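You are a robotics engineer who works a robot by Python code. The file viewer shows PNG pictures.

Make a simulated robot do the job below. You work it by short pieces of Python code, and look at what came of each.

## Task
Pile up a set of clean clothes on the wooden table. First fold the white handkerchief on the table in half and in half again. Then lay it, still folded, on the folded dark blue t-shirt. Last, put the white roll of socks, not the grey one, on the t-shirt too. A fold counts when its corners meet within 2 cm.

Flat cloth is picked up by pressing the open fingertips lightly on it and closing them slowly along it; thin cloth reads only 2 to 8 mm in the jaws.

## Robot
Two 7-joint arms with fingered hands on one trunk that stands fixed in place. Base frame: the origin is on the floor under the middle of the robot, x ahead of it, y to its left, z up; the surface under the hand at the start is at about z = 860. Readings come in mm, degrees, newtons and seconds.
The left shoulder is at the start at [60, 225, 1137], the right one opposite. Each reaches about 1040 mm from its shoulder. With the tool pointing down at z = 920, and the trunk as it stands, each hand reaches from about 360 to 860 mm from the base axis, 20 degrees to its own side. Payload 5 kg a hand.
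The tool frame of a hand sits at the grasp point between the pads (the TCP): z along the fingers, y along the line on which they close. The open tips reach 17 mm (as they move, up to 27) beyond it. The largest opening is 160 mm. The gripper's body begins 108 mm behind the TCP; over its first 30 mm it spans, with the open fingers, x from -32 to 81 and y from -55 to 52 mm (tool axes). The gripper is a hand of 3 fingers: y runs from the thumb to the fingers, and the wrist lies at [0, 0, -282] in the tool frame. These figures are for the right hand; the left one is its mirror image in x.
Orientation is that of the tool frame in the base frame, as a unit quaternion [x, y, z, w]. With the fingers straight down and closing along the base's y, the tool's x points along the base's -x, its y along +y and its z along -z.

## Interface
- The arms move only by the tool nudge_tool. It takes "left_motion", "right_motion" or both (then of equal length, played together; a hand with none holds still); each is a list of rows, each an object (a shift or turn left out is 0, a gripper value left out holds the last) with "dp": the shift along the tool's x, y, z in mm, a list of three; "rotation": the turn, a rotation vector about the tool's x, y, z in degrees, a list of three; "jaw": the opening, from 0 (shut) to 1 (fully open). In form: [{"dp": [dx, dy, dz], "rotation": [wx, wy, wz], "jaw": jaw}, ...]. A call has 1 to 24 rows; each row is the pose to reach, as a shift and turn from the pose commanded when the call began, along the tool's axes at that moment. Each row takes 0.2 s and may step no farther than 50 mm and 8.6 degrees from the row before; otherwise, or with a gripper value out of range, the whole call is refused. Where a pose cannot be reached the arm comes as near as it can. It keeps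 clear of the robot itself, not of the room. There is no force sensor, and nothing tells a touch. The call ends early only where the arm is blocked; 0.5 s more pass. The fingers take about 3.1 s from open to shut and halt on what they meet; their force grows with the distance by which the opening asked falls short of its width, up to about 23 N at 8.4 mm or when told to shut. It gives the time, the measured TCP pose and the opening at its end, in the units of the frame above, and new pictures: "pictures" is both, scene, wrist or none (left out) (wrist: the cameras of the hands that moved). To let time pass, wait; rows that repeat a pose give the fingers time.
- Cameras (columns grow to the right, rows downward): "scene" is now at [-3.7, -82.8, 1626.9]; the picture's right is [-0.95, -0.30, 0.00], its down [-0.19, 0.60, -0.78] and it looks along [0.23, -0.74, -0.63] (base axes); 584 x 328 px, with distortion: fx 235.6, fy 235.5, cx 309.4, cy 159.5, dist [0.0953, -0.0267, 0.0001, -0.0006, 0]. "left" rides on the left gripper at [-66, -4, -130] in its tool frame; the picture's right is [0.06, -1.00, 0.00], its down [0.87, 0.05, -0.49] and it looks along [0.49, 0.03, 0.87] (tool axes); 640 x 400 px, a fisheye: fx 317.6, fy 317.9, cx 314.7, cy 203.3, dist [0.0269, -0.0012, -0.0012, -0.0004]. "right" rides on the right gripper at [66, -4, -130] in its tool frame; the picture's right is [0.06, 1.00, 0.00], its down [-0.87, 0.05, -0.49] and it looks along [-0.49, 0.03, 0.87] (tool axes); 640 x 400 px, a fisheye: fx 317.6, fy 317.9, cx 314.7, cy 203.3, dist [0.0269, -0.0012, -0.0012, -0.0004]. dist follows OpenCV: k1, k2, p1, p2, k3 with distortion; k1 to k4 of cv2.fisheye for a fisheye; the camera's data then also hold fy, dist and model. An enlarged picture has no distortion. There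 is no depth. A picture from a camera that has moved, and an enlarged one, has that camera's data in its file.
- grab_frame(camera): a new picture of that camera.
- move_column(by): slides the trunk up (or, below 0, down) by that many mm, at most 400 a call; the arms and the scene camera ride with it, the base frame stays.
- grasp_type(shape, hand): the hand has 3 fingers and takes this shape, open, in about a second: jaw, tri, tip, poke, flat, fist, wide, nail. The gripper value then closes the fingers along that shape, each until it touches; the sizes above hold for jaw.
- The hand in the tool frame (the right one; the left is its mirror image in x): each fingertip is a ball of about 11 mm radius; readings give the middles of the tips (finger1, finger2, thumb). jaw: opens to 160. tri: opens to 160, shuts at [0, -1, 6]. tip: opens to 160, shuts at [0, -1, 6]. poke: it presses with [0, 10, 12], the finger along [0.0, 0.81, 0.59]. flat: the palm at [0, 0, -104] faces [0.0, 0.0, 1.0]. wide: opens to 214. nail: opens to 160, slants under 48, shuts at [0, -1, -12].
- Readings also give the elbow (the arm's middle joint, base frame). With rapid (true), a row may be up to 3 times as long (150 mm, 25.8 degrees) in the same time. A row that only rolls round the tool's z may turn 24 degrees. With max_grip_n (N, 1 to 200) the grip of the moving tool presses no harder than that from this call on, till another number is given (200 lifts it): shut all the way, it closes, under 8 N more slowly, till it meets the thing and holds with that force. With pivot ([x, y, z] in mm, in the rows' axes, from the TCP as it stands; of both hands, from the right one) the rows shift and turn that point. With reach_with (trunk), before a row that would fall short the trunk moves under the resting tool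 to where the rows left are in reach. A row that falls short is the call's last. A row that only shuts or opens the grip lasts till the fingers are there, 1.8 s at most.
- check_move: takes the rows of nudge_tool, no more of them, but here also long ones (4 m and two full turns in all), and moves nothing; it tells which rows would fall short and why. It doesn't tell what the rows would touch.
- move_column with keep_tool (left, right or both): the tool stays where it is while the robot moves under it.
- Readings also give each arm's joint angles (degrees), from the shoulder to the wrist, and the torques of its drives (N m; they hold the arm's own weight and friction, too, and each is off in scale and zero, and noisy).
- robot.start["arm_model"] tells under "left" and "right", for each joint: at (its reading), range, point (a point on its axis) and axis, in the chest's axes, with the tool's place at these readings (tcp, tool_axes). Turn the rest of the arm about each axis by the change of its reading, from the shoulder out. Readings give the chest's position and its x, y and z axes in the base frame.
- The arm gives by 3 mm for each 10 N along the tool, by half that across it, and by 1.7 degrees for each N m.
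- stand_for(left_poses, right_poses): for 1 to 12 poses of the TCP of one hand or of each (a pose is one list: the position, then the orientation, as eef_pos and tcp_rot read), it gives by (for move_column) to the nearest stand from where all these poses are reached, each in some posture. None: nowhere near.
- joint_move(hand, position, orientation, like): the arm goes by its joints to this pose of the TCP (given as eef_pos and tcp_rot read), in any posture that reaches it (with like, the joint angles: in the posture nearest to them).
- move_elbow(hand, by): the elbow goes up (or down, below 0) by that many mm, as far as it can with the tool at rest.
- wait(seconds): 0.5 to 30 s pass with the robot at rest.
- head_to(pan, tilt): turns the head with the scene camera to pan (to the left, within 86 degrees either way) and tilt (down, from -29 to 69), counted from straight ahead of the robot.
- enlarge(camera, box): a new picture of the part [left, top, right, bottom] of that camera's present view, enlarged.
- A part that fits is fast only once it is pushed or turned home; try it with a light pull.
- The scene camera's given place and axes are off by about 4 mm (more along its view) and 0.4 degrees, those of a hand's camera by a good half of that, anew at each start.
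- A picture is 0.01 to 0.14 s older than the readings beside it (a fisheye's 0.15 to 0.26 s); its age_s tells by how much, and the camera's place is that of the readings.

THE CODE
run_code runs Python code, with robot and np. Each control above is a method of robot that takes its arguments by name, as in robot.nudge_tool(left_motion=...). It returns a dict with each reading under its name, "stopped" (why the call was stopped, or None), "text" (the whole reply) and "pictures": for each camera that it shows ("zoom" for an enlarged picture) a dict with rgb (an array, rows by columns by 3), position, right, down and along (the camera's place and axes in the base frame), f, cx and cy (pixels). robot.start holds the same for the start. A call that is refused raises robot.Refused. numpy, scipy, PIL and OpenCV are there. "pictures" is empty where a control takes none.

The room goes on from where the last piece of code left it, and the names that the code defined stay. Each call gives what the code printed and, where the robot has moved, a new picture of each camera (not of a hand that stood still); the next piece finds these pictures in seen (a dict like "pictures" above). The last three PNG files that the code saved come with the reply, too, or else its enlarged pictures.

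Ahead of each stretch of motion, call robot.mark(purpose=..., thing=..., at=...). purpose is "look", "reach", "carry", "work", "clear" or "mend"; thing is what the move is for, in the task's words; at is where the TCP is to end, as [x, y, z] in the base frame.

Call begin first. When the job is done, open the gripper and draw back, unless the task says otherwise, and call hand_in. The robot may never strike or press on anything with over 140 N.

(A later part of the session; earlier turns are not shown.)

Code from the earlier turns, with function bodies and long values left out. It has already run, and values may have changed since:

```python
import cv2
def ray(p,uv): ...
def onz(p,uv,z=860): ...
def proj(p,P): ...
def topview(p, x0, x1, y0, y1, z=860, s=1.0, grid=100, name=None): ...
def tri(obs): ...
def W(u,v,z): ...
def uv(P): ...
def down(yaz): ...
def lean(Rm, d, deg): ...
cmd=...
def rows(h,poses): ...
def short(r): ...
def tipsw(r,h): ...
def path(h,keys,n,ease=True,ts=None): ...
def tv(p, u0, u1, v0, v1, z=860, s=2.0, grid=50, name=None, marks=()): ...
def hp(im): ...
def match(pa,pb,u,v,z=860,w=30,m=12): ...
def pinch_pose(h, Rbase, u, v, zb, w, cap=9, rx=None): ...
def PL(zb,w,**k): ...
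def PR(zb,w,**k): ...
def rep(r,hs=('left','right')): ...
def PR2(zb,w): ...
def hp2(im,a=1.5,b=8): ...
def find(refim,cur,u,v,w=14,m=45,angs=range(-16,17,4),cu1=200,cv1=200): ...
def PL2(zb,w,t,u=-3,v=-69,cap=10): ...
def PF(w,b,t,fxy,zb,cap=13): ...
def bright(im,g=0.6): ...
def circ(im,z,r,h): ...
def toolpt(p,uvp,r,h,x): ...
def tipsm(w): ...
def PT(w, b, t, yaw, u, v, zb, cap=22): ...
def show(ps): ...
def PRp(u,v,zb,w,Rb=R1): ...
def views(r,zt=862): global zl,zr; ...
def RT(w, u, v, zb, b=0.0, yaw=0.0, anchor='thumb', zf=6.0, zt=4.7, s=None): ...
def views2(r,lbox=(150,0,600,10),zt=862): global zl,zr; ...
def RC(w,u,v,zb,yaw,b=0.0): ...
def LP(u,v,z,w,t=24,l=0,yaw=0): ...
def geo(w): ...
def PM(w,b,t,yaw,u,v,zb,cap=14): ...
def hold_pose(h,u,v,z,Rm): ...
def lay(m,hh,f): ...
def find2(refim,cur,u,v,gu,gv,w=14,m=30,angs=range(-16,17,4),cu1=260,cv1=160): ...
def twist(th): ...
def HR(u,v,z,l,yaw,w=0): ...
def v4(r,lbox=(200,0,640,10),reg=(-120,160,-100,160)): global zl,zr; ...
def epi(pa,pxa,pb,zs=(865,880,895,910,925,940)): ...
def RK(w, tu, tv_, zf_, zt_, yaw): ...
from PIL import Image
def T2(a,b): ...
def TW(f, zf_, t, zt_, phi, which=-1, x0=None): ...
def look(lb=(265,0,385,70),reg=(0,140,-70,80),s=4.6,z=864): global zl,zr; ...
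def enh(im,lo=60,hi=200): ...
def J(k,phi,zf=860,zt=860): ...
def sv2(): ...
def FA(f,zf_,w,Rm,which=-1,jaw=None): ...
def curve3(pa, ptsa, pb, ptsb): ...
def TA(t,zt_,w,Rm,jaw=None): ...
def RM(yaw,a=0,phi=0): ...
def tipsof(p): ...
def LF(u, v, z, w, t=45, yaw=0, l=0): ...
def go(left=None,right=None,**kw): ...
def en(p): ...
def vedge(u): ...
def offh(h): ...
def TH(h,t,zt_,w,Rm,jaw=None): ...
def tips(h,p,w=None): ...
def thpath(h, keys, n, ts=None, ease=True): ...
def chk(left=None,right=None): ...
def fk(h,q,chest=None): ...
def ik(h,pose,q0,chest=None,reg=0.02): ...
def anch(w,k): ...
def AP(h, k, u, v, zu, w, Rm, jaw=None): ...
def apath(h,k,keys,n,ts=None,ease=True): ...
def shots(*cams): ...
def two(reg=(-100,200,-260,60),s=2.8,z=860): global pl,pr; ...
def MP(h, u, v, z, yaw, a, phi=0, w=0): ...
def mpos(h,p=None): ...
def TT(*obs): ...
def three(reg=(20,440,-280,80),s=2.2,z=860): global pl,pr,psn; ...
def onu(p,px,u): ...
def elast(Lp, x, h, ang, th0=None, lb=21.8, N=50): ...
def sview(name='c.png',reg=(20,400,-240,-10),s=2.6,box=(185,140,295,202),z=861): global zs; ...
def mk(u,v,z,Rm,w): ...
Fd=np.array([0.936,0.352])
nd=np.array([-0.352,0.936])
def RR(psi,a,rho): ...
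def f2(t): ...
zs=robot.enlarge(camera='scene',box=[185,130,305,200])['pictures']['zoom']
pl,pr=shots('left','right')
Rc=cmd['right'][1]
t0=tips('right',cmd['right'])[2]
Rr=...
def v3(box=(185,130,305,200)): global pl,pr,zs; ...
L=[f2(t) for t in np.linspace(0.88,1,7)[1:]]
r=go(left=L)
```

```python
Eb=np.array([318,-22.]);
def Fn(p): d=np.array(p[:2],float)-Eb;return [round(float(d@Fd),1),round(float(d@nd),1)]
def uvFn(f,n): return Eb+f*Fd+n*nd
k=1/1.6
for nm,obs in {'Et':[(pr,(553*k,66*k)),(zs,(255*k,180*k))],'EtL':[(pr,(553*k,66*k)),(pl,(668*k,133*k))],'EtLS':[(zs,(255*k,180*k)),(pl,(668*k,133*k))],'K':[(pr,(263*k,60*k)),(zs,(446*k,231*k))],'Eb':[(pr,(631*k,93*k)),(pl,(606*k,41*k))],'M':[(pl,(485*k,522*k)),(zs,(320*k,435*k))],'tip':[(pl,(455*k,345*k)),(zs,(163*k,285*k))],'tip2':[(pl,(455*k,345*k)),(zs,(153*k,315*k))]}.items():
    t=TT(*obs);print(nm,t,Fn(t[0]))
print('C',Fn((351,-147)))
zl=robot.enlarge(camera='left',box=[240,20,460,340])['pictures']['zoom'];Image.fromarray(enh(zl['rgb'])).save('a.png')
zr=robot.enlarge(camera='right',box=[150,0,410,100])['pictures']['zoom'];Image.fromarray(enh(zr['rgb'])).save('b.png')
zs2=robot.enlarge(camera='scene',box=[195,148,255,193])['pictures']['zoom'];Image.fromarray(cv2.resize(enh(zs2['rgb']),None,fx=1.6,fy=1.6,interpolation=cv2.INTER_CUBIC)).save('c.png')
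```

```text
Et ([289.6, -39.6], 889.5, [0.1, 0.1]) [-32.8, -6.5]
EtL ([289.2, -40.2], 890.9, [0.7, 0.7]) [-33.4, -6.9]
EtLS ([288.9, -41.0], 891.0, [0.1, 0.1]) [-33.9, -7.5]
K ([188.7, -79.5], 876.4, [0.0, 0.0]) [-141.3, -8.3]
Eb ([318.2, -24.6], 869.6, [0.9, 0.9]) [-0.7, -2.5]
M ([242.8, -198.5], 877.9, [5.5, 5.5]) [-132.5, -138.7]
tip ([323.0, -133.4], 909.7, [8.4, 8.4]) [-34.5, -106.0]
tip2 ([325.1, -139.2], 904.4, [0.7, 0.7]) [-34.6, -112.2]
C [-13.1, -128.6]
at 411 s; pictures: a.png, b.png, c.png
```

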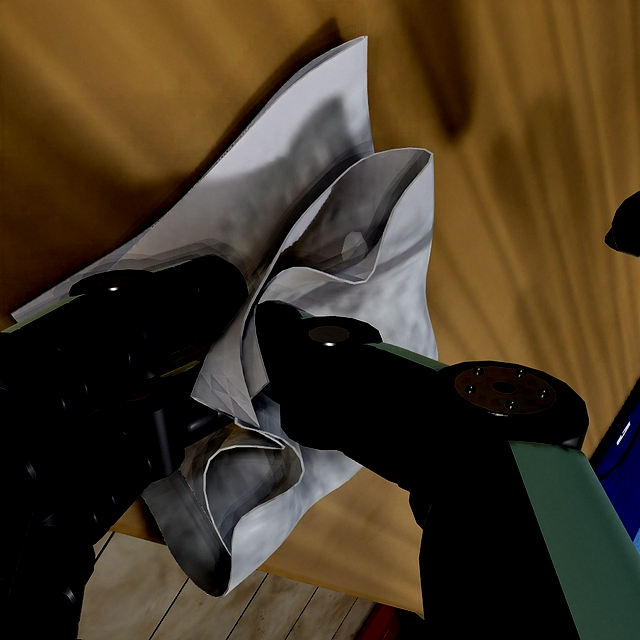

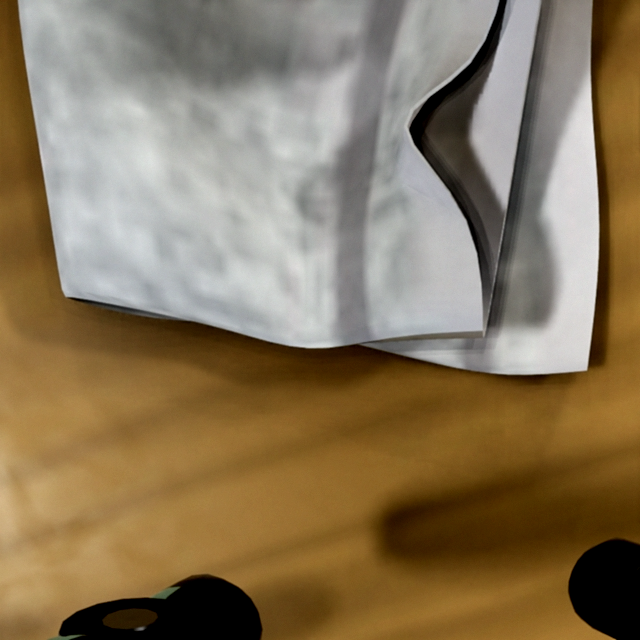

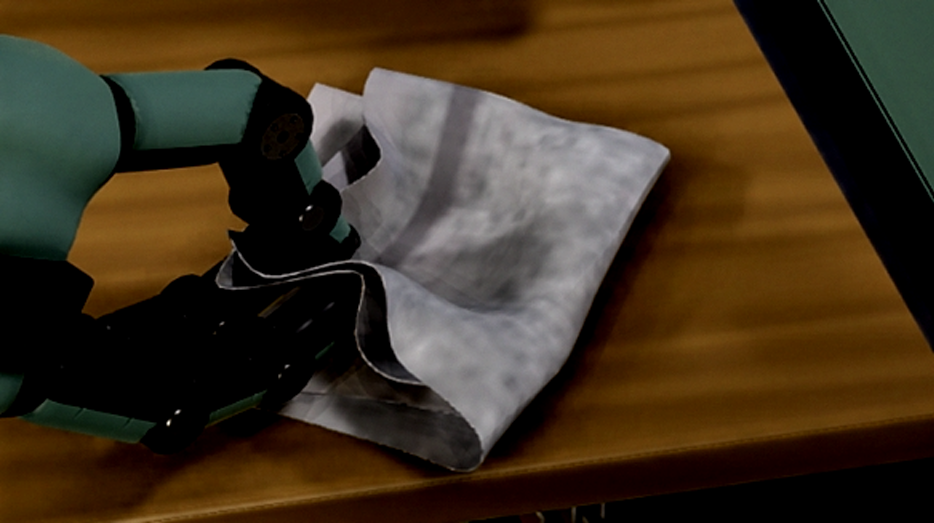

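```python
Rt=RM(-40,2,8)
a0=uvFn(-72,-20);a1=uvFn(-42,-18)
Rr=apath('right','t',[(238,-35,908,105,RM(-34,1,7)),(a0[0],a0[1],890,120,Rt),(a0[0],a0[1],871.5,120,Rt)],11,ts=[0,0.42,0.76,1])
c=cmd['left'];L=path('left',[(c[0]+[0,0,-3.5],c[1],0)],11)
print(tips('right',Rr[-1]))
robot.mark(purpose='work',thing='white handkerchief (smooth the second fold)',at=AP('right','t',*uvFn(-18,-16),868,120,Rt)[0].tolist())
r=go(left=L,right=Rr);rep(r)
r=go(right=apath('right','t',[(a1[0],a1[1],871.5,120,Rt)],6));rep(r,('right',))
v3(box=(195,140,275,200))
```

```text
right max step 14.7 3.5
left max step 0.4 0.0
[[375.8  13.9 867.4]
 [356.6  36.6 863.2]
 [257.6 -66.1 871.5]]
left err [-1.   1.2  1.4] [-0.1 -0.4 -0.1] width 0.2
right err [ 1.4 -1.4  1.7] [ 0.1 -0.2  0. ] width 115.8
left tipbottom [865.8 864.6 875.8] uv [[318.0, -112.4], [295.8, -132.7], [298.5, -114.4]] tool [[-15.4, 5.6, 6.4], [14.6, 6.8, 6.8], [0.5, -9.5, 5.2]] tq [-7.78, -26.16, 8.8, -0.74, 0.3, -0.63, -0.09]
right tipbottom [866.9 865.4 872.5] uv [[374.6, 14.7], [355.9, 37.8], [257.2, -64.7]] tool [[14.7, 69.8, 8.1], [-14.9, 70.3, 5.3], [0.4, -71.3, 4.9]] tq [-13.89, -19.12, 1.38, -8.34, 0.14, 0.39, 0.11]
right max step 6.1 0.0
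right err [ 1.7 -0.6  1. ] [0.2 0.1 0. ] width 115.8
right tipbottom [865.9 864.4 872.1] uv [[402.7, 26.7], [384.0, 49.7], [285.3, -52.7]] tool [[14.7, 69.8, 8.1], [-14.9, 70.3, 5.3], [0.4, -71.3, 4.9]] tq [-12.83, -20.11, 1.13, -9.1, 0.01, 0.59, 0.04]
at 415 s; pictures: scene, right, c.png, a.png, b.png
```

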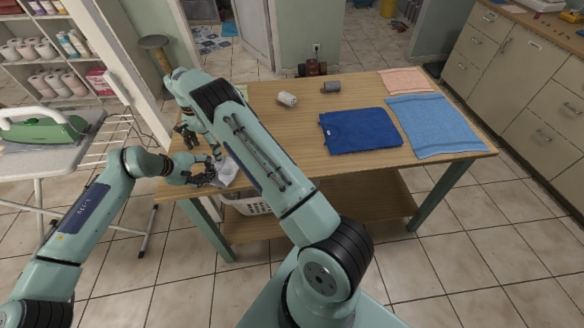

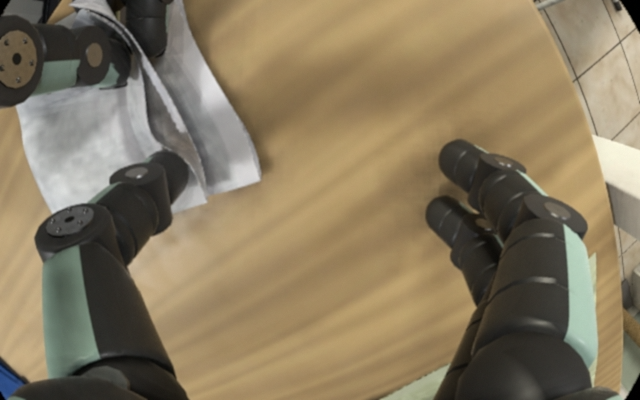

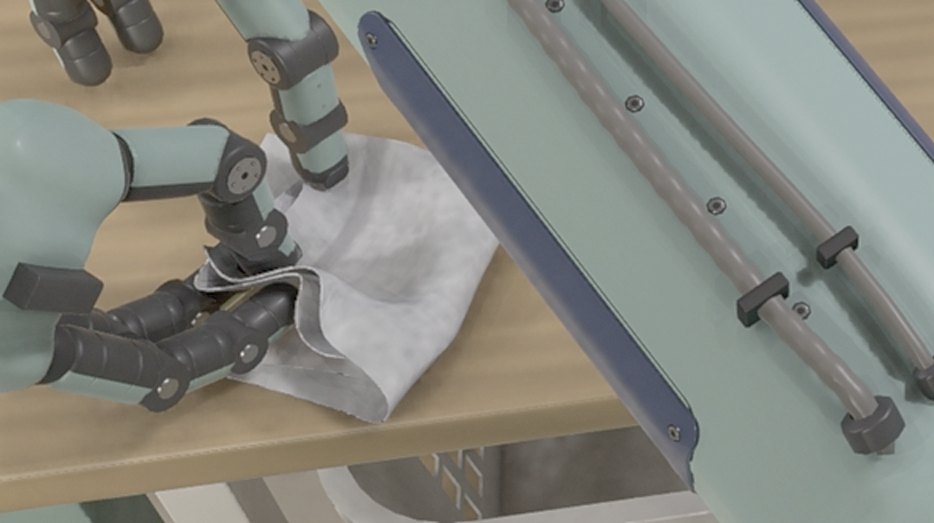

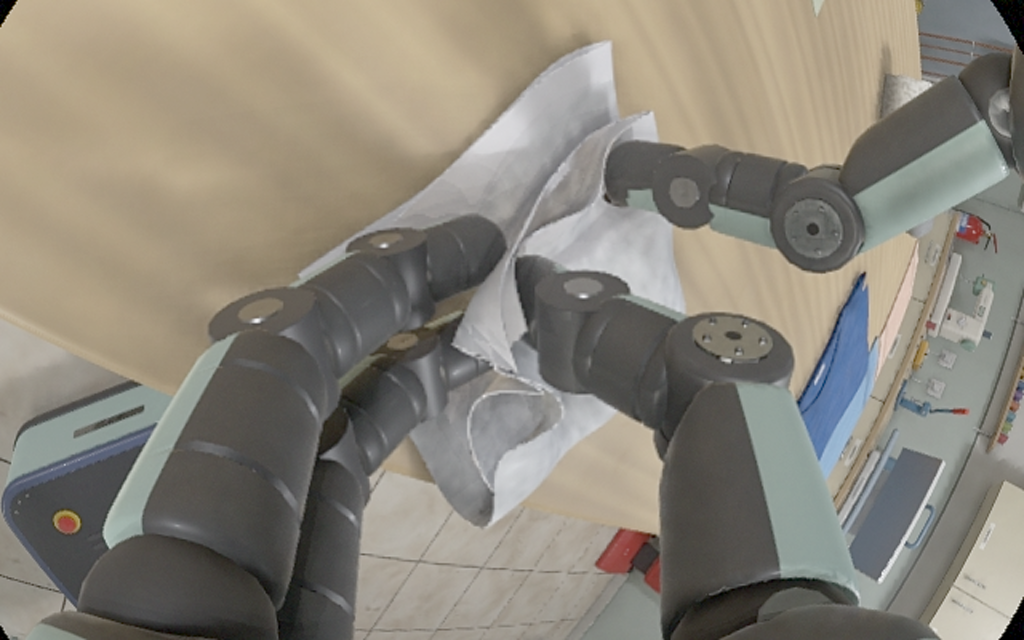

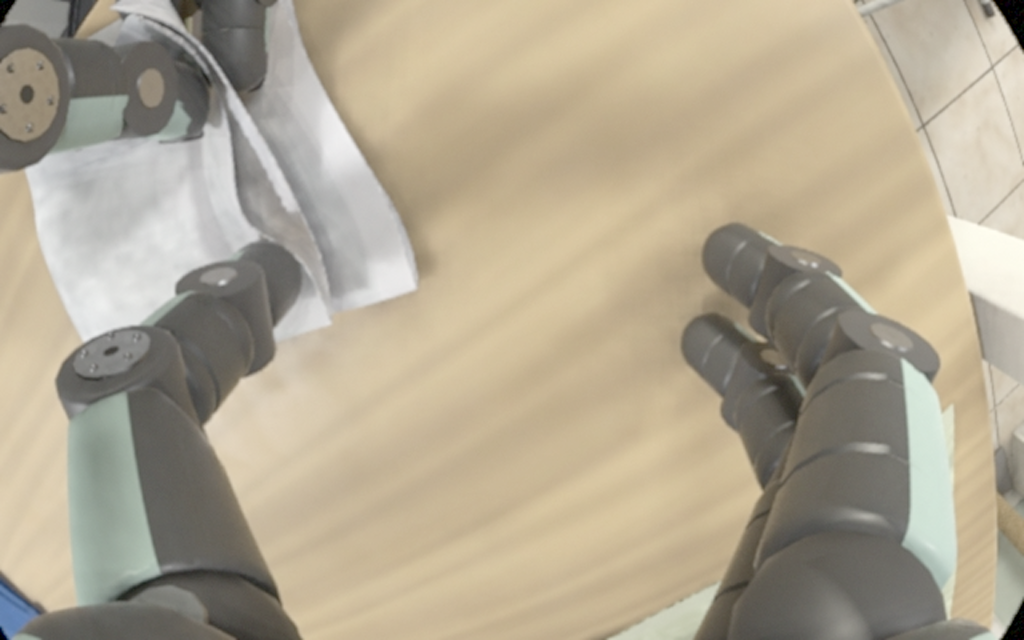

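```python
for nm,obs in {'Et':[(pr,(331*k,323*k)),(pl,(652*k,111*k))],'Eb':[(pr,(417*k,290*k)),(pl,(610*k,41*k))]}.items():
    t=TT(*obs);print(nm,t,Fn(t[0]))
Ru=RM(-27,22,9)
a0=uvFn(-60,-22)
Rr=apath('right','t',[(285,-52,892,112,RM(-39,4,8)),(a0[0],a0[1],897,50,Ru)],12,ts=[0,0.22,1])
for p in Rr[::2]+[Rr[-1]]: print([(Fn(t),t[2]) for t in tips('right',p)])
x=chk(right=Rr[2::3]+[AP('right','t',*uvFn(-20,-14),885,0,Ru)])
```

```text
Et ([286.5, -29.6], 873.2, [0.6, 0.6]) [-32.2, 4.0]
Eb ([313.0, -19.4], 861.3, [0.2, 0.2]) [-3.8, 4.2]
right max step 7.7 2.9
[([95.7, 14.8], np.float64(872.4)), ([85.7, 42.8], np.float64(868.2)), ([-41.8, -17.4], np.float64(877.6))]
[([90.8, 12.2], np.float64(883.4)), ([81.1, 40.2], np.float64(879.2)), ([-41.4, -16.5], np.float64(891.6))]
[([80.2, 2.7], np.float64(877.5)), ([71.6, 31.2], np.float64(873.4)), ([-42.5, -16.6], np.float64(894.2))]
[([61.7, -8.3], np.float64(872.2)), ([54.4, 20.5], np.float64(868.1)), ([-46.3, -17.4], np.float64(895.9))]
[([38.4, -18.6], np.float64(869.9)), ([32.2, 10.4], np.float64(865.7)), ([-51.9, -19.0], np.float64(896.7))]
[([16.5, -26.5], np.float64(870.4)), ([11.1, 2.6], np.float64(866.1)), ([-57.7, -21.1], np.float64(897.0))]
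[([8.0, -29.2], np.float64(871.2)), ([3.0, 0.0], np.float64(866.9)), ([-60.0, -22.0], np.float64(897.0))]
right hand would fall short: row 5 (row 5: the arm is stretched; short by 7.0 mm and 0.0 degrees; no clear posture reaches the last pose from here; it does with the tool turned by [3.0, -14.0, -2.0] degrees about the base axes; with reach_with the robot looks for a place from which the rows are in reach)
right fingertips at the last pose, as now bent (base frame): [[757.0, -323.0, 865.0], [764.0, -352.0, 861.0], [634.0, -374.0, 917.0]]
at 415 s; pictures: scene
```

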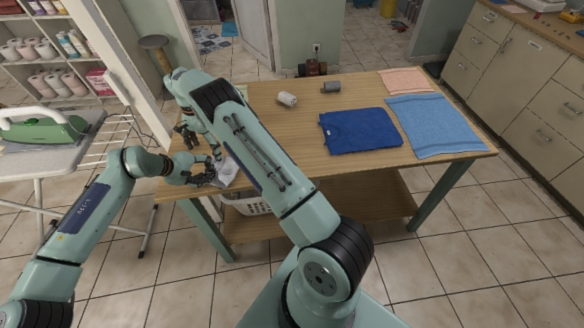

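```python
Ru=RM(-27,19,6)
Rr=apath('right','t',[(285,-52,892,112,RM(-39,4,8)),(a0[0],a0[1],895,50,Ru)],11,ts=[0,0.22,1])
print([(Fn(t),t[2]) for t in tips('right',Rr[-1])])
x=chk(right=Rr[2::4]+[AP('right','t',*uvFn(-22,-14),885,0,Ru)])
robot.mark(purpose='reach',thing='white handkerchief (far corner of the flap)',at=Rr[-1][0].tolist())
r=go(right=Rr);rep(r,('right',))
zl=robot.enlarge(camera='left',box=[270,0,490,220])['pictures']['zoom'];Image.fromarray(en(zl)['rgb']).save('a.png')
zr=robot.enlarge(camera='right',box=[170,40,450,320])['pictures']['zoom'];Image.fromarray(en(zr)['rgb']).save('b.png')
```

```text
right max step 8.2 2.8
[([9.0, -29.1], np.float64(872.0)), ([4.8, 0.5], np.float64(869.0)), ([-60.0, -22.0], np.float64(895.0))]
every row is in reach
right fingertips at the last pose, as now bent (base frame): [[756.0, -323.0, 868.0], [764.0, -352.0, 866.0], [631.0, -375.0, 914.0]]
right err [ 2.  -0.1  1.1] [ 0.2  0.1 -0.2] width 51.0
right tipbottom [873.7 869.3 896.2] uv [[336.7, -45.3], [323.0, -18.1], [268.7, -63.6]] tool [[15.0, 34.4, 5.4], [-15.7, 36.1, 6.2], [0.2, -38.0, 5.0]] tq [-13.24, -20.15, 0.26, -8.43, -0.52, 0.74, 0.0]
at 418 s; pictures: scene, right, a.png, b.png
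```

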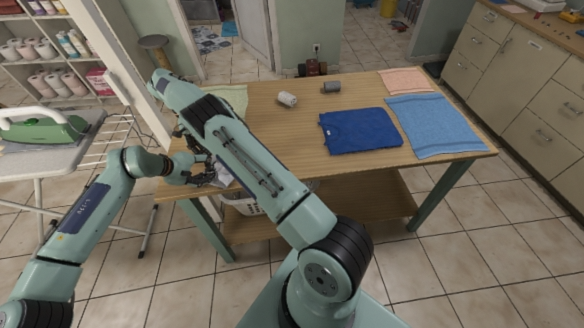

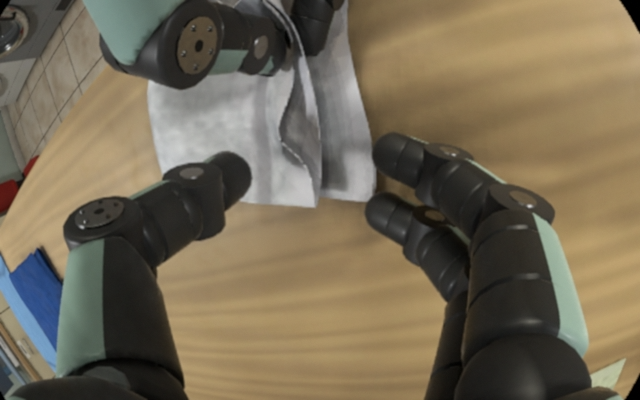

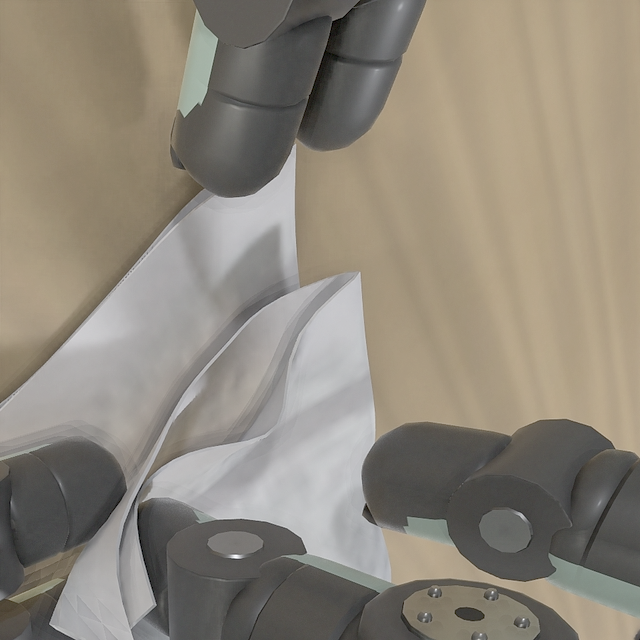

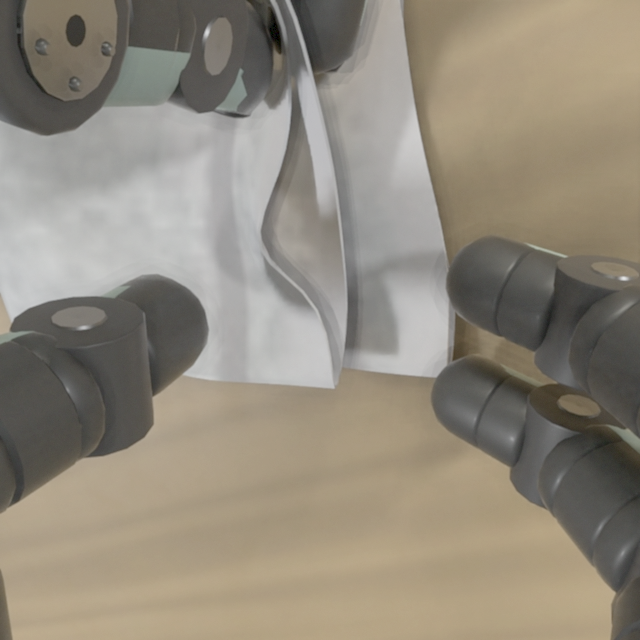

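```python
t=TT((zl,(360,272)),(zr,(335,389)));print('Et',t,Fn(t[0]))
def curveFn(pa,ptsa,pb,ptsb):
    B_=np.array(ptsb,float);t=np.linspace(0,len(B_)-1,300)
    D_=np.stack([np.interp(t,np.arange(len(B_)),B_[:,i]) for i in (0,1)],1)
    for q in ptsa:
        res=[tri([(pa,q),(pb,d)]) for d in D_]
        i=int(np.argmin([e[1][0] for e in res]));X=res[i][0]
        print(np.round(q),Fn(np.ravel(uv(X))),X[2],res[i][1],round(t[i],2))
curveFn(zr,[(345,340),(348,270),(340,200),(325,130),(312,70)],zl,[(360,272),(320,280),(250,318),(200,372),(160,435),(135,485)])
print('outer')
curveFn(zr,[(327,335),(300,290),(262,240),(280,170),(292,110)],zl,[(360,272),(315,312),(285,365),(275,430),(235,443),(175,458),(143,482)])
print('bottom')
curveFn(zr,[(448,330),(445,250),(432,170),(415,90),(405,10)],zl,[(235,175),(190,205),(130,270),(60,345),(0,402)])
```

```text
Et ([287.6, -30.9], 877.0, [0.2, 0.2]) [-31.6, 2.4]
[345 340] [-29.9, -10.2] 870.6 [0.0, 0.0] 1.24
[348 270] [-28.7, -29.8] 869.3 [0.0, 0.0] 2.16
[340 200] [-28.5, -48.7] 874.3 [0.0, 0.0] 3.01
[325 130] [-29.3, -65.2] 881.0 [0.0, 0.0] 3.83
[312  70] [-29.5, -77.5] 887.6 [0.0, 0.0] 4.63
outer
[327 335] [-33.3, -13.2] 876.3 [0.0, 0.0] 0.96
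[300 290] [-40.8, -25.3] 874.9 [0.0, 0.0] 2.03
[262 240] [-48.1, -39.6] 880.8 [0.0, 0.0] 3.13
[280 170] [-48.6, -56.1] 864.5 [0.0, 0.0] 5.04
[292 110] [-38.0, -70.1] 879.3 [0.0, 0.0] 5.54
bottom
[448 330] [-3.3, -10.7] 857.6 [0.3, 0.3] 0.0
[445 250] [-3.7, -34.1] 861.0 [0.0, 0.0] 1.28
[432 170] [-7.1, -54.7] 863.0 [0.0, 0.0] 2.23
[415  90] [-12.0, -73.7] 860.7 [0.0, 0.0] 3.21
[405  10] [-12.3, -90.0] 867.1 [0.9, 0.9] 4.0
at 418 s; pictures: none, as the robot has not moved
```

```python
f0=tips('left',cmd['left']);print(f0);fc=f0[:2].mean(0)
d=np.array([0.80,-0.60])
L=apath('left','f',[(fc[0],fc[1],870,8,RR(-131,36,-180)),(*(fc[:2]+5*d),871,22,RR(-131,33,-180)),(*(fc[:2]+45*d),871,26,RR(-131,28,-180)),(*(fc[:2]+85*d),880,30,RR(-129,26,-180))],16,ts=[0,0.13,0.32,0.68,1],ease=False)
for p in L[::3]: print(tips('left',p).tolist())
Rr=apath('right','t',[(255,-45,915,60,RM(-27,8,6))],16)
robot.mark(purpose='clear',thing='white handkerchief',at=L[-1][0].tolist())
r=go(left=L,right=Rr);rep(r)
zl=robot.enlarge(camera='left',box=[170,20,470,320])['pictures']['zoom'];Image.fromarray(en(zl)['rgb']).save('a.png')
zr=robot.enlarge(camera='right',box=[120,0,420,260])['pictures']['zoom'];Image.fromarray(en(zr)['rgb']).save('b.png')
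zs=robot.enlarge(camera='scene',box=[190,145,260,197])['pictures']['zoom'];Image.fromarray(cv2.resize(en(zs)['rgb'],None,fx=1.6,fy=1.6,interpolation=cv2.INTER_CUBIC)).save('c.png')
```

```text
[[ 296.9 -134.7  865.1]
 [ 319.5 -115.   865.1]
 [ 299.6 -115.3  877.9]]
left max step 8.1 1.0
[[296.9, -134.7, 868.1], [319.5, -115.0, 868.1], [298.4, -114.1, 881.8]]
[[298.8, -136.1, 870.9], [321.4, -116.4, 870.9], [294.5, -108.9, 888.8]]
[[308.2, -143.1, 871.0], [330.8, -123.5, 871.0], [298.8, -110.0, 891.8]]
[[327.4, -157.6, 871.0], [350.0, -137.9, 871.0], [315.9, -122.0, 891.6]]
[[345.6, -171.1, 873.0], [368.5, -151.8, 873.0], [332.3, -132.7, 894.1]]
[[364.5, -185.3, 880.0], [387.9, -166.4, 880.0], [349.9, -143.8, 901.8]]
right max step 2.7 0.9
left err [-1.7 -0.4  1.9] [-0.3  0.   0. ] width 29.5
right err [ 0.8 -0.3  0.8] [-0.1 -0.2 -0.1] width 59.1
left tipbottom [878.4 879.  903.4] uv [[387.4, -167.6], [364.3, -186.5], [347.1, -140.8]] tool [[-14.7, 25.4, 6.8], [15.2, 25.3, 6.1], [-0.2, -27.1, 4.8]] tq [-7.86, -26.9, 9.32, -2.69, 0.14, -0.49, -0.17]
right tipbottom [903.3 901.8 915.1] uv [[333.2, -21.5], [319.3, 5.2], [253.3, -45.6]] tool [[15.1, 40.0, 7.3], [-15.0, 40.0, 5.7], [0.3, -42.9, 5.3]] tq [-13.15, -19.4, 0.73, -9.0, -0.22, 0.43, 0.15]
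at 422 s; pictures: scene, right, left, a.png, b.png, c.png
```

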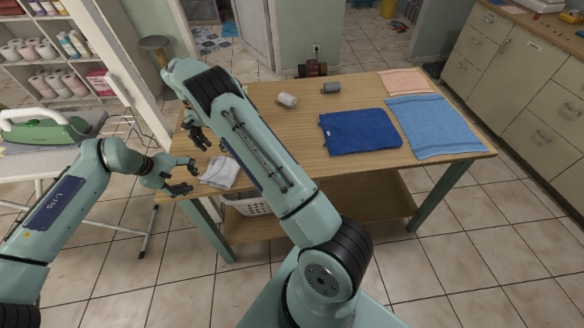

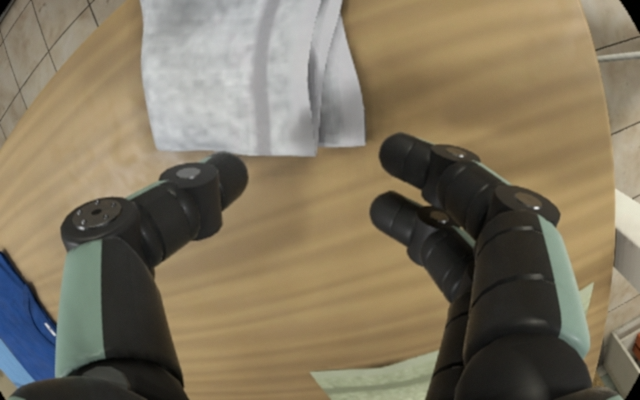

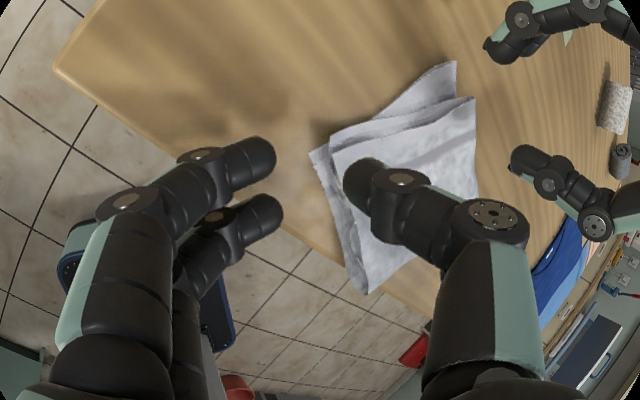

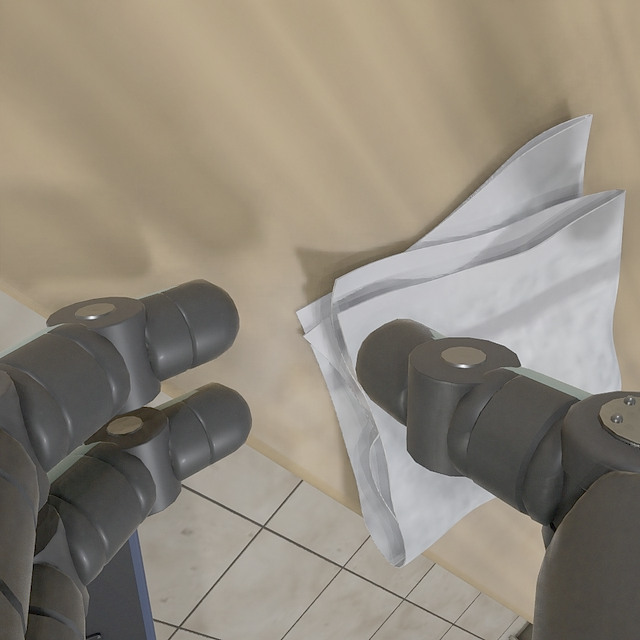

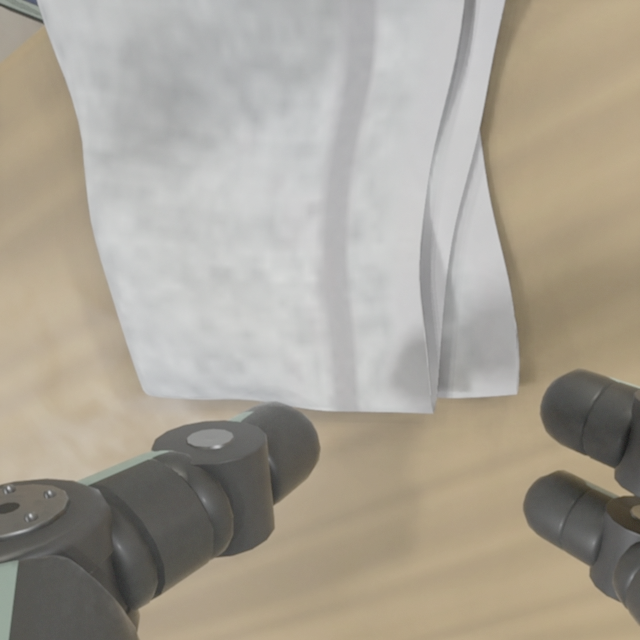

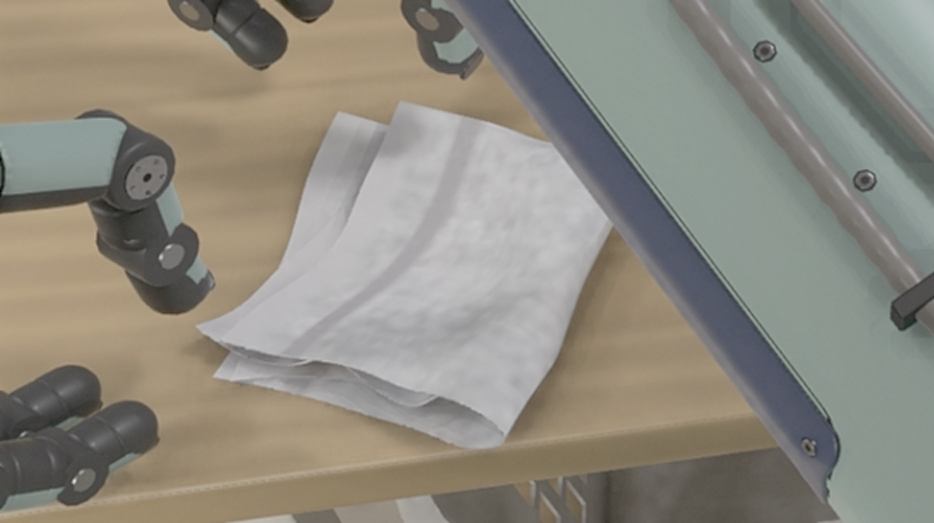

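```python
zl=robot.enlarge(camera='left',box=[285,105,385,205])['pictures']['zoom'];Image.fromarray(enh(zl['rgb'])).save('a.png')
zs=robot.enlarge(camera='scene',box=[196,166,236,192])['pictures']['zoom'];Image.fromarray(cv2.resize(enh(zs['rgb']),None,fx=1.6,fy=1.6,interpolation=cv2.INTER_CUBIC)).save('c.png')
```

```text
at 422 s; pictures: a.png, c.png
```

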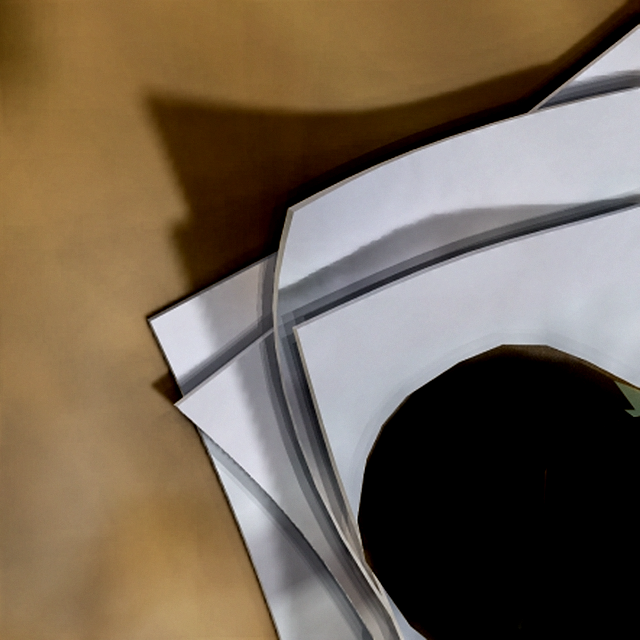

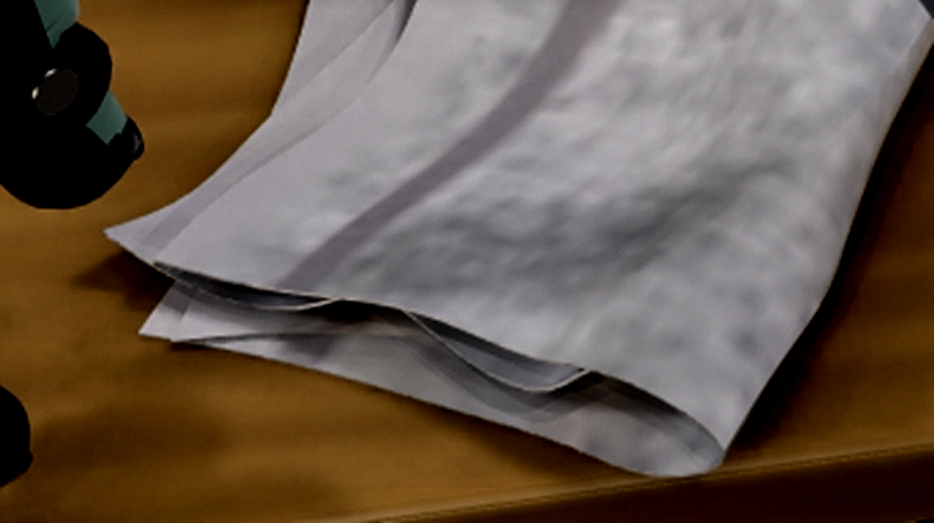

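```python
def corners(obs):
    P={}
    for nm,o in obs.items():
        t=TT(*o);P[nm]=np.r_[t[0],t[1]];print(nm,t,Fn(t[0]))
    ks=list(P)
    print({a+b:(round(float(np.linalg.norm((P[a]-P[b])[:2])),1),round(float(np.linalg.norm(P[a]-P[b])),1)) for i,a in enumerate(ks) for b in ks[i+1:]})
    return P
P=corners({'C':[(zl,(148,318)),(zs,(138*k,333*k))],'B':[(zl,(174,404)),(zs,(170*k,342*k))],'A':[(zl,(288,208)),(zs,(104*k,231*k))],'D':[(zl,(294,326)),(zs,(156*k,262*k))]})
```

```text
C ([351.8, -148.2], 861.4, [0.5, 0.5]) [-12.8, -130.0]
B ([344.5, -152.7], 863.6, [0.4, 0.4]) [-21.2, -131.7]
A ([355.8, -133.2], 874.4, [0.7, 0.7]) [-3.8, -117.4]
D ([345.8, -140.2], 872.5, [0.4, 0.4]) [-15.6, -120.4]
{'CB': (8.6, 8.9), 'CA': (15.5, 20.2), 'CD': (10.0, 14.9), 'BA': (22.5, 25.0), 'BD': (12.6, 15.4), 'AD': (12.2, 12.4)}
at 422 s; pictures: none, as the robot has not moved
```

```python
Rv=RR(-124,24,-180)
aA=uvFn(-2.5,-113)
L=apath('left','t',[(352,-134,900,80,RR(-126,25,-180)),(aA[0],aA[1],884,104,Rv)],9,ts=[0,0.6,1])
for p in L: print(tips('left',p).tolist())
pb_=uvFn(-12,-11);Rw=RM(-24,9,9)
Rr=apath('right','-',[(pb_[0],pb_[1],880,64,Rw),(pb_[0],pb_[1],862,64,Rw)],9,ts=[0,0.65,1])
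print(tips('right',Rr[-1]))
x=chk(left=L[2::3]+[AP('left','t',*uvFn(-4,-127),859,104,Rv)],right=Rr[2::3]+[Rr[-1]])
```

```text
left max step 6.8 0.7
[[369.9, -191.1, 875.9], [393.4, -172.3, 875.8], [349.9, -142.5, 901.7]]
[[375.9, -197.3, 871.2], [399.5, -178.8, 871.2], [350.2, -140.7, 901.6]]
[[381.9, -203.7, 866.3], [405.7, -185.4, 866.3], [350.6, -138.7, 901.3]]
[[387.7, -209.8, 861.5], [411.7, -191.8, 861.5], [351.2, -136.6, 900.8]]
[[393.0, -215.8, 856.8], [417.3, -198.1, 856.8], [351.8, -134.5, 900.2]]
[[397.8, -221.2, 851.4], [422.2, -203.8, 851.4], [352.7, -132.5, 898.1]]
[[402.0, -225.8, 844.0], [426.6, -208.7, 844.0], [353.7, -130.9, 893.3]]
[[405.2, -229.5, 836.9], [429.9, -212.5, 836.9], [354.7, -129.6, 888.0]]
[[407.3, -231.9, 831.7], [432.2, -215.1, 831.7], [355.4, -128.6, 884.0]]
right max step 10.9 0.9
[[323.4 -63.3 866.6]
 [310.6 -36.5 862. ]
 [239.6 -84.5 879. ]]
every row is in reach
left fingertips at the last pose, as now bent (base frame): [[665.0, -166.0, 833.0], [635.0, -170.0, 834.0], [657.0, -214.0, 856.0]]
right fingertips at the last pose, as now bent (base frame): [[688.0, -330.0, 878.0], [697.0, -358.0, 874.0], [617.0, -371.0, 890.0]]
at 422 s; pictures: scene
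```

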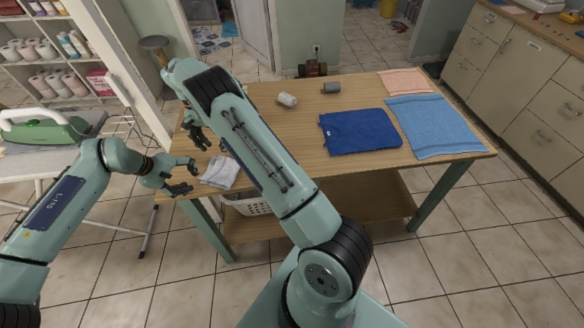

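```python
Rv=RR(-116,22,-180)
L=apath('left','t',[(352,-140,912,70,RR(-122,23,-180)),(354,-133,910,104,Rv),(aA[0],aA[1],884,104,Rv)],11,ts=[0,0.3,0.62,1],ease=False)
print([tips('left',p)[1].tolist() for p in L])
Rw=RM(-24,14,9)
Rr=apath('right','-',[(pb_[0],pb_[1],880,64,Rw),(pb_[0],pb_[1],862,64,Rw)],11,ts=[0,0.65,1])
robot.mark(purpose='work',thing='white handkerchief (match the corners)',at=L[-1][0].tolist())
r=go(left=L,right=Rr);rep(r)
zl=robot.enlarge(camera='left',box=[350,110,490,250])['pictures']['zoom'];Image.fromarray(en(zl)['rgb']).save('a.png')
Image.fromarray(tv(en(zl),320,390,-170,-90,z=872,s=9,grid=10,marks=uv(tipsw(r,'left')))).save('b.png')
zs=robot.enlarge(camera='scene',box=[196,160,240,192])['pictures']['zoom'];Image.fromarray(cv2.resize(en(zs)['rgb'],None,fx=1.6,fy=1.6,interpolation=cv2.INTER_CUBIC)).save('c.png')
```

```text
left max step 9.0 2.3
[[397.3, -179.8, 878.1], [403.6, -190.5, 877.3], [408.4, -200.4, 875.7], [412.7, -210.0, 871.9], [417.0, -220.0, 867.1], [419.3, -228.0, 863.1], [418.8, -230.6, 861.4], [419.3, -229.3, 858.2], [419.6, -228.2, 852.4], [419.9, -227.2, 844.6], [420.2, -226.5, 835.7]]
right max step 8.7 1.2
left err [-1.7  1.1  1.6] [-0.  -0.   0.3] width 101.8
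right err [1.  1.  1.3] [ 0.2 -0.4 -0.1] width 63.1
left tipbottom [835.8 836.1 884.5] uv [[419.3, -227.6], [392.4, -240.1], [355.7, -128.7]] tool [[-14.4, 62.5, 6.6], [15.3, 62.0, 6.5], [0.0, -64.0, 5.3]] tq [-7.55, -26.17, 9.03, -2.03, -0.2, -0.62, -0.33]
right tipbottom [868.5 863.8 886.7] uv [[324.6, -62.9], [311.4, -36.5], [241.8, -84.0]] tool [[14.5, 42.8, 5.2], [-15.4, 42.7, 5.4], [-0.2, -43.3, 4.9]] tq [-12.15, -18.49, 0.53, -8.31, -0.16, 0.67, 0.14]
at 425 s; pictures: scene, right, left, a.png, b.png, c.png
```

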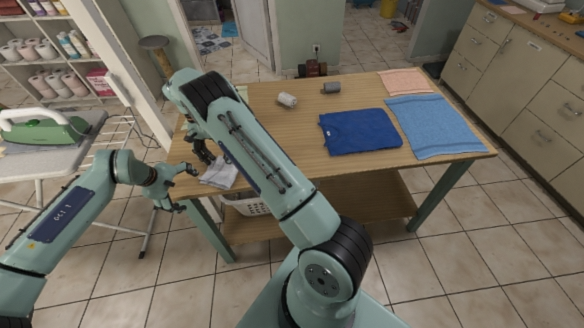

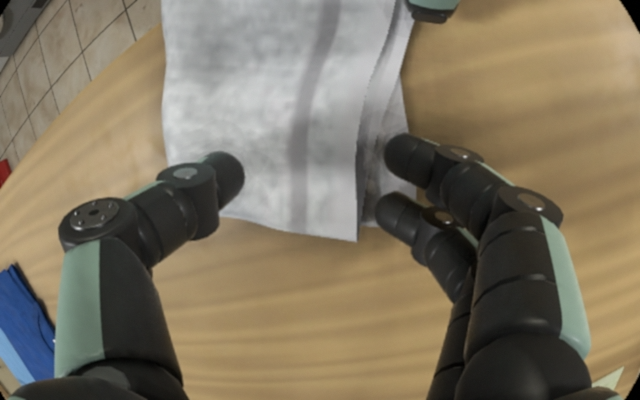

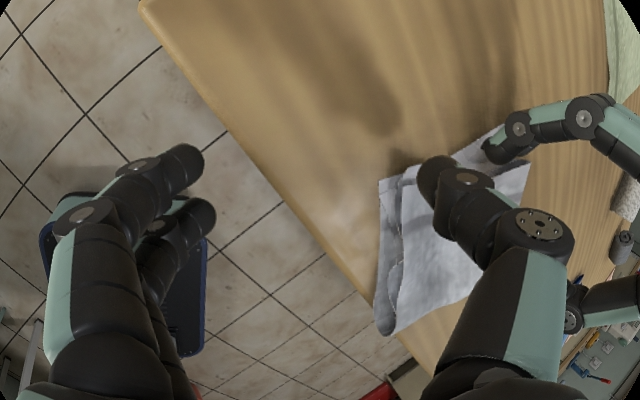

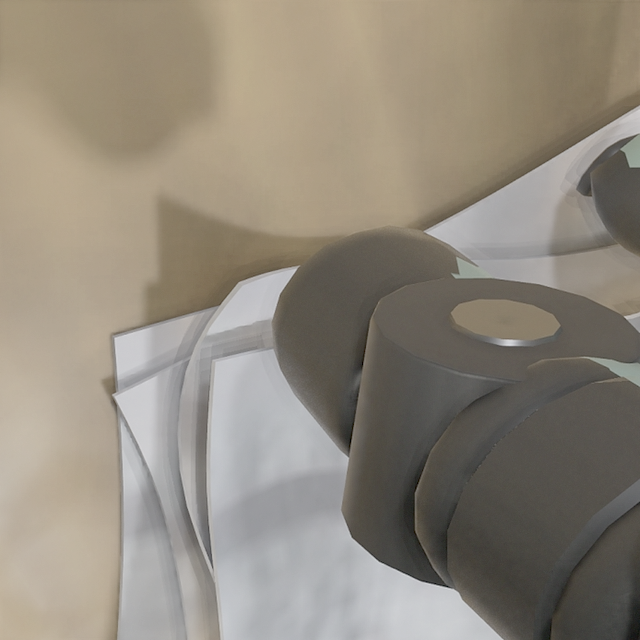

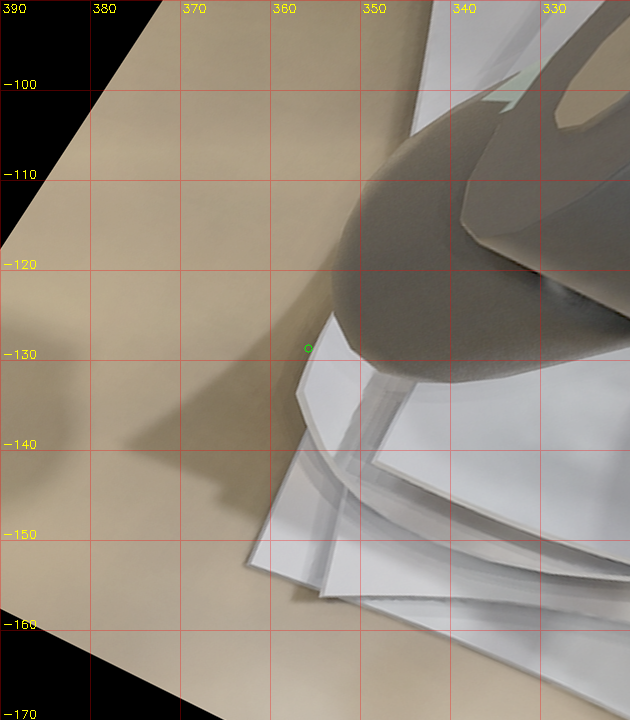

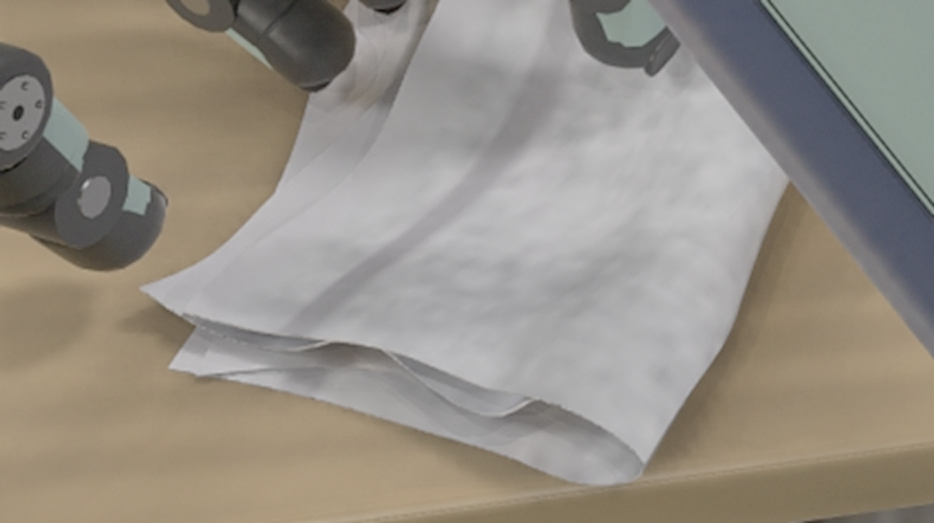

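```python
L=apath('left','t',[(353,-128.5,876,104,Rv),(353,-129,858.8,104,Rv)],6,ts=[0,0.35,1])+[AP('left','t',353+3*t,-129-13*t,858.8,104,Rv) for t in (0.15,0.4,0.65,0.85,1)]
r=go(left=L);rep(r,('left',))
zl=robot.enlarge(camera='left',box=[370,110,510,250])['pictures']['zoom'];Image.fromarray(en(zl)['rgb']).save('a.png')
zs=robot.enlarge(camera='scene',box=[196,160,240,192])['pictures']['zoom'];Image.fromarray(cv2.resize(en(zs)['rgb'],None,fx=1.6,fy=1.6,interpolation=cv2.INTER_CUBIC)).save('c.png')
```

```text
left max step 5.3 0.0
left err [-1.4 -0.2  2.3] [-0.3 -0.2  0.2] width 103.6
left tipbottom [810.8 811.3 860.3] uv [[420.5, -240.0], [392.4, -252.1], [355.5, -141.0]] tool [[-15.3, 63.5, 6.5], [15.3, 62.0, 6.5], [0.0, -64.0, 5.3]] tq [-7.4, -22.73, 8.76, -2.17, -0.13, -0.11, -0.21]
at 427 s; pictures: scene, left, a.png, c.png
```

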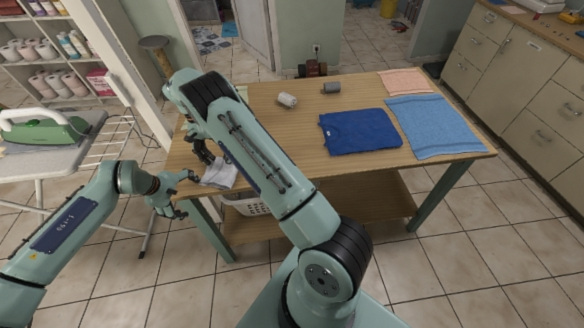

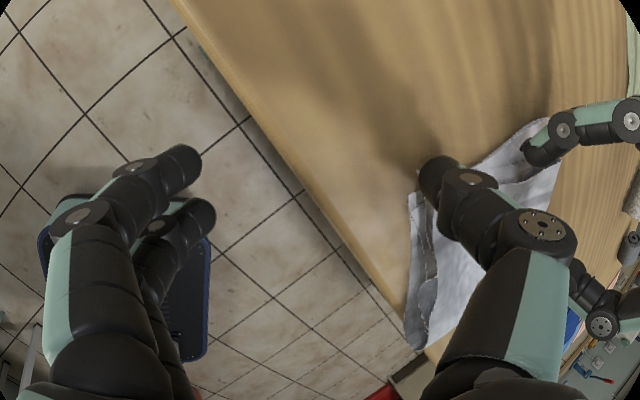

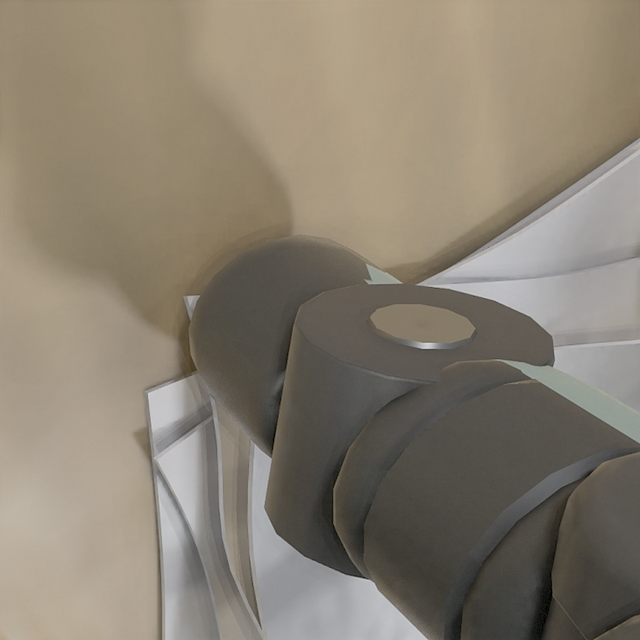

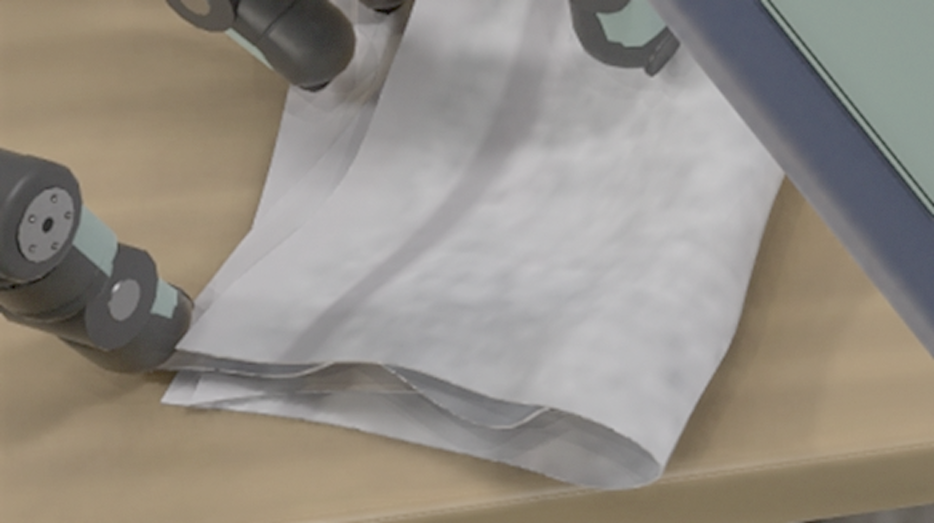

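```python
P=corners({'C':[(zl,(147,388)),(zs,(162*k,402*k))],'B':[(zl,(153,459)),(zs,(187*k,407*k))]})
for z in (862,865,868): print(z,'A',Fn(np.ravel(uv(onz(zl,(184,297),z)))),'D',Fn(np.ravel(uv(onz(zs,(176*k,349*k),z+3)))))
zr=robot.enlarge(camera='right',box=[140,0,460,300])['pictures']['zoom'];Image.fromarray(en(zr)['rgb']).save('b.png')
rep(r,('right',))
```

```text
C ([351.8, -157.3], 860.7, [0.3, 0.3]) [-16.0, -138.5]
B ([344.2, -162.0], 864.4, [0.1, 0.1]) [-24.8, -140.3]
{'CB': (8.9, 9.7)}
862 A [-3.2, -134.1] D [-14.4, -126.2]
865 A [-1.4, -136.6] D [-16.6, -127.9]
868 A [0.6, -139.0] D [-18.6, -129.5]
right tipbottom [868.2 863.5 886.4] uv [[324.6, -62.8], [311.4, -36.3], [241.8, -83.9]] tool [[14.5, 42.8, 5.2], [-15.4, 42.7, 5.4], [-0.2, -43.3, 4.9]] tq [-12.36, -19.35, 0.56, -7.76, -0.25, 0.75, 0.12]
at 427 s; pictures: b.png
```

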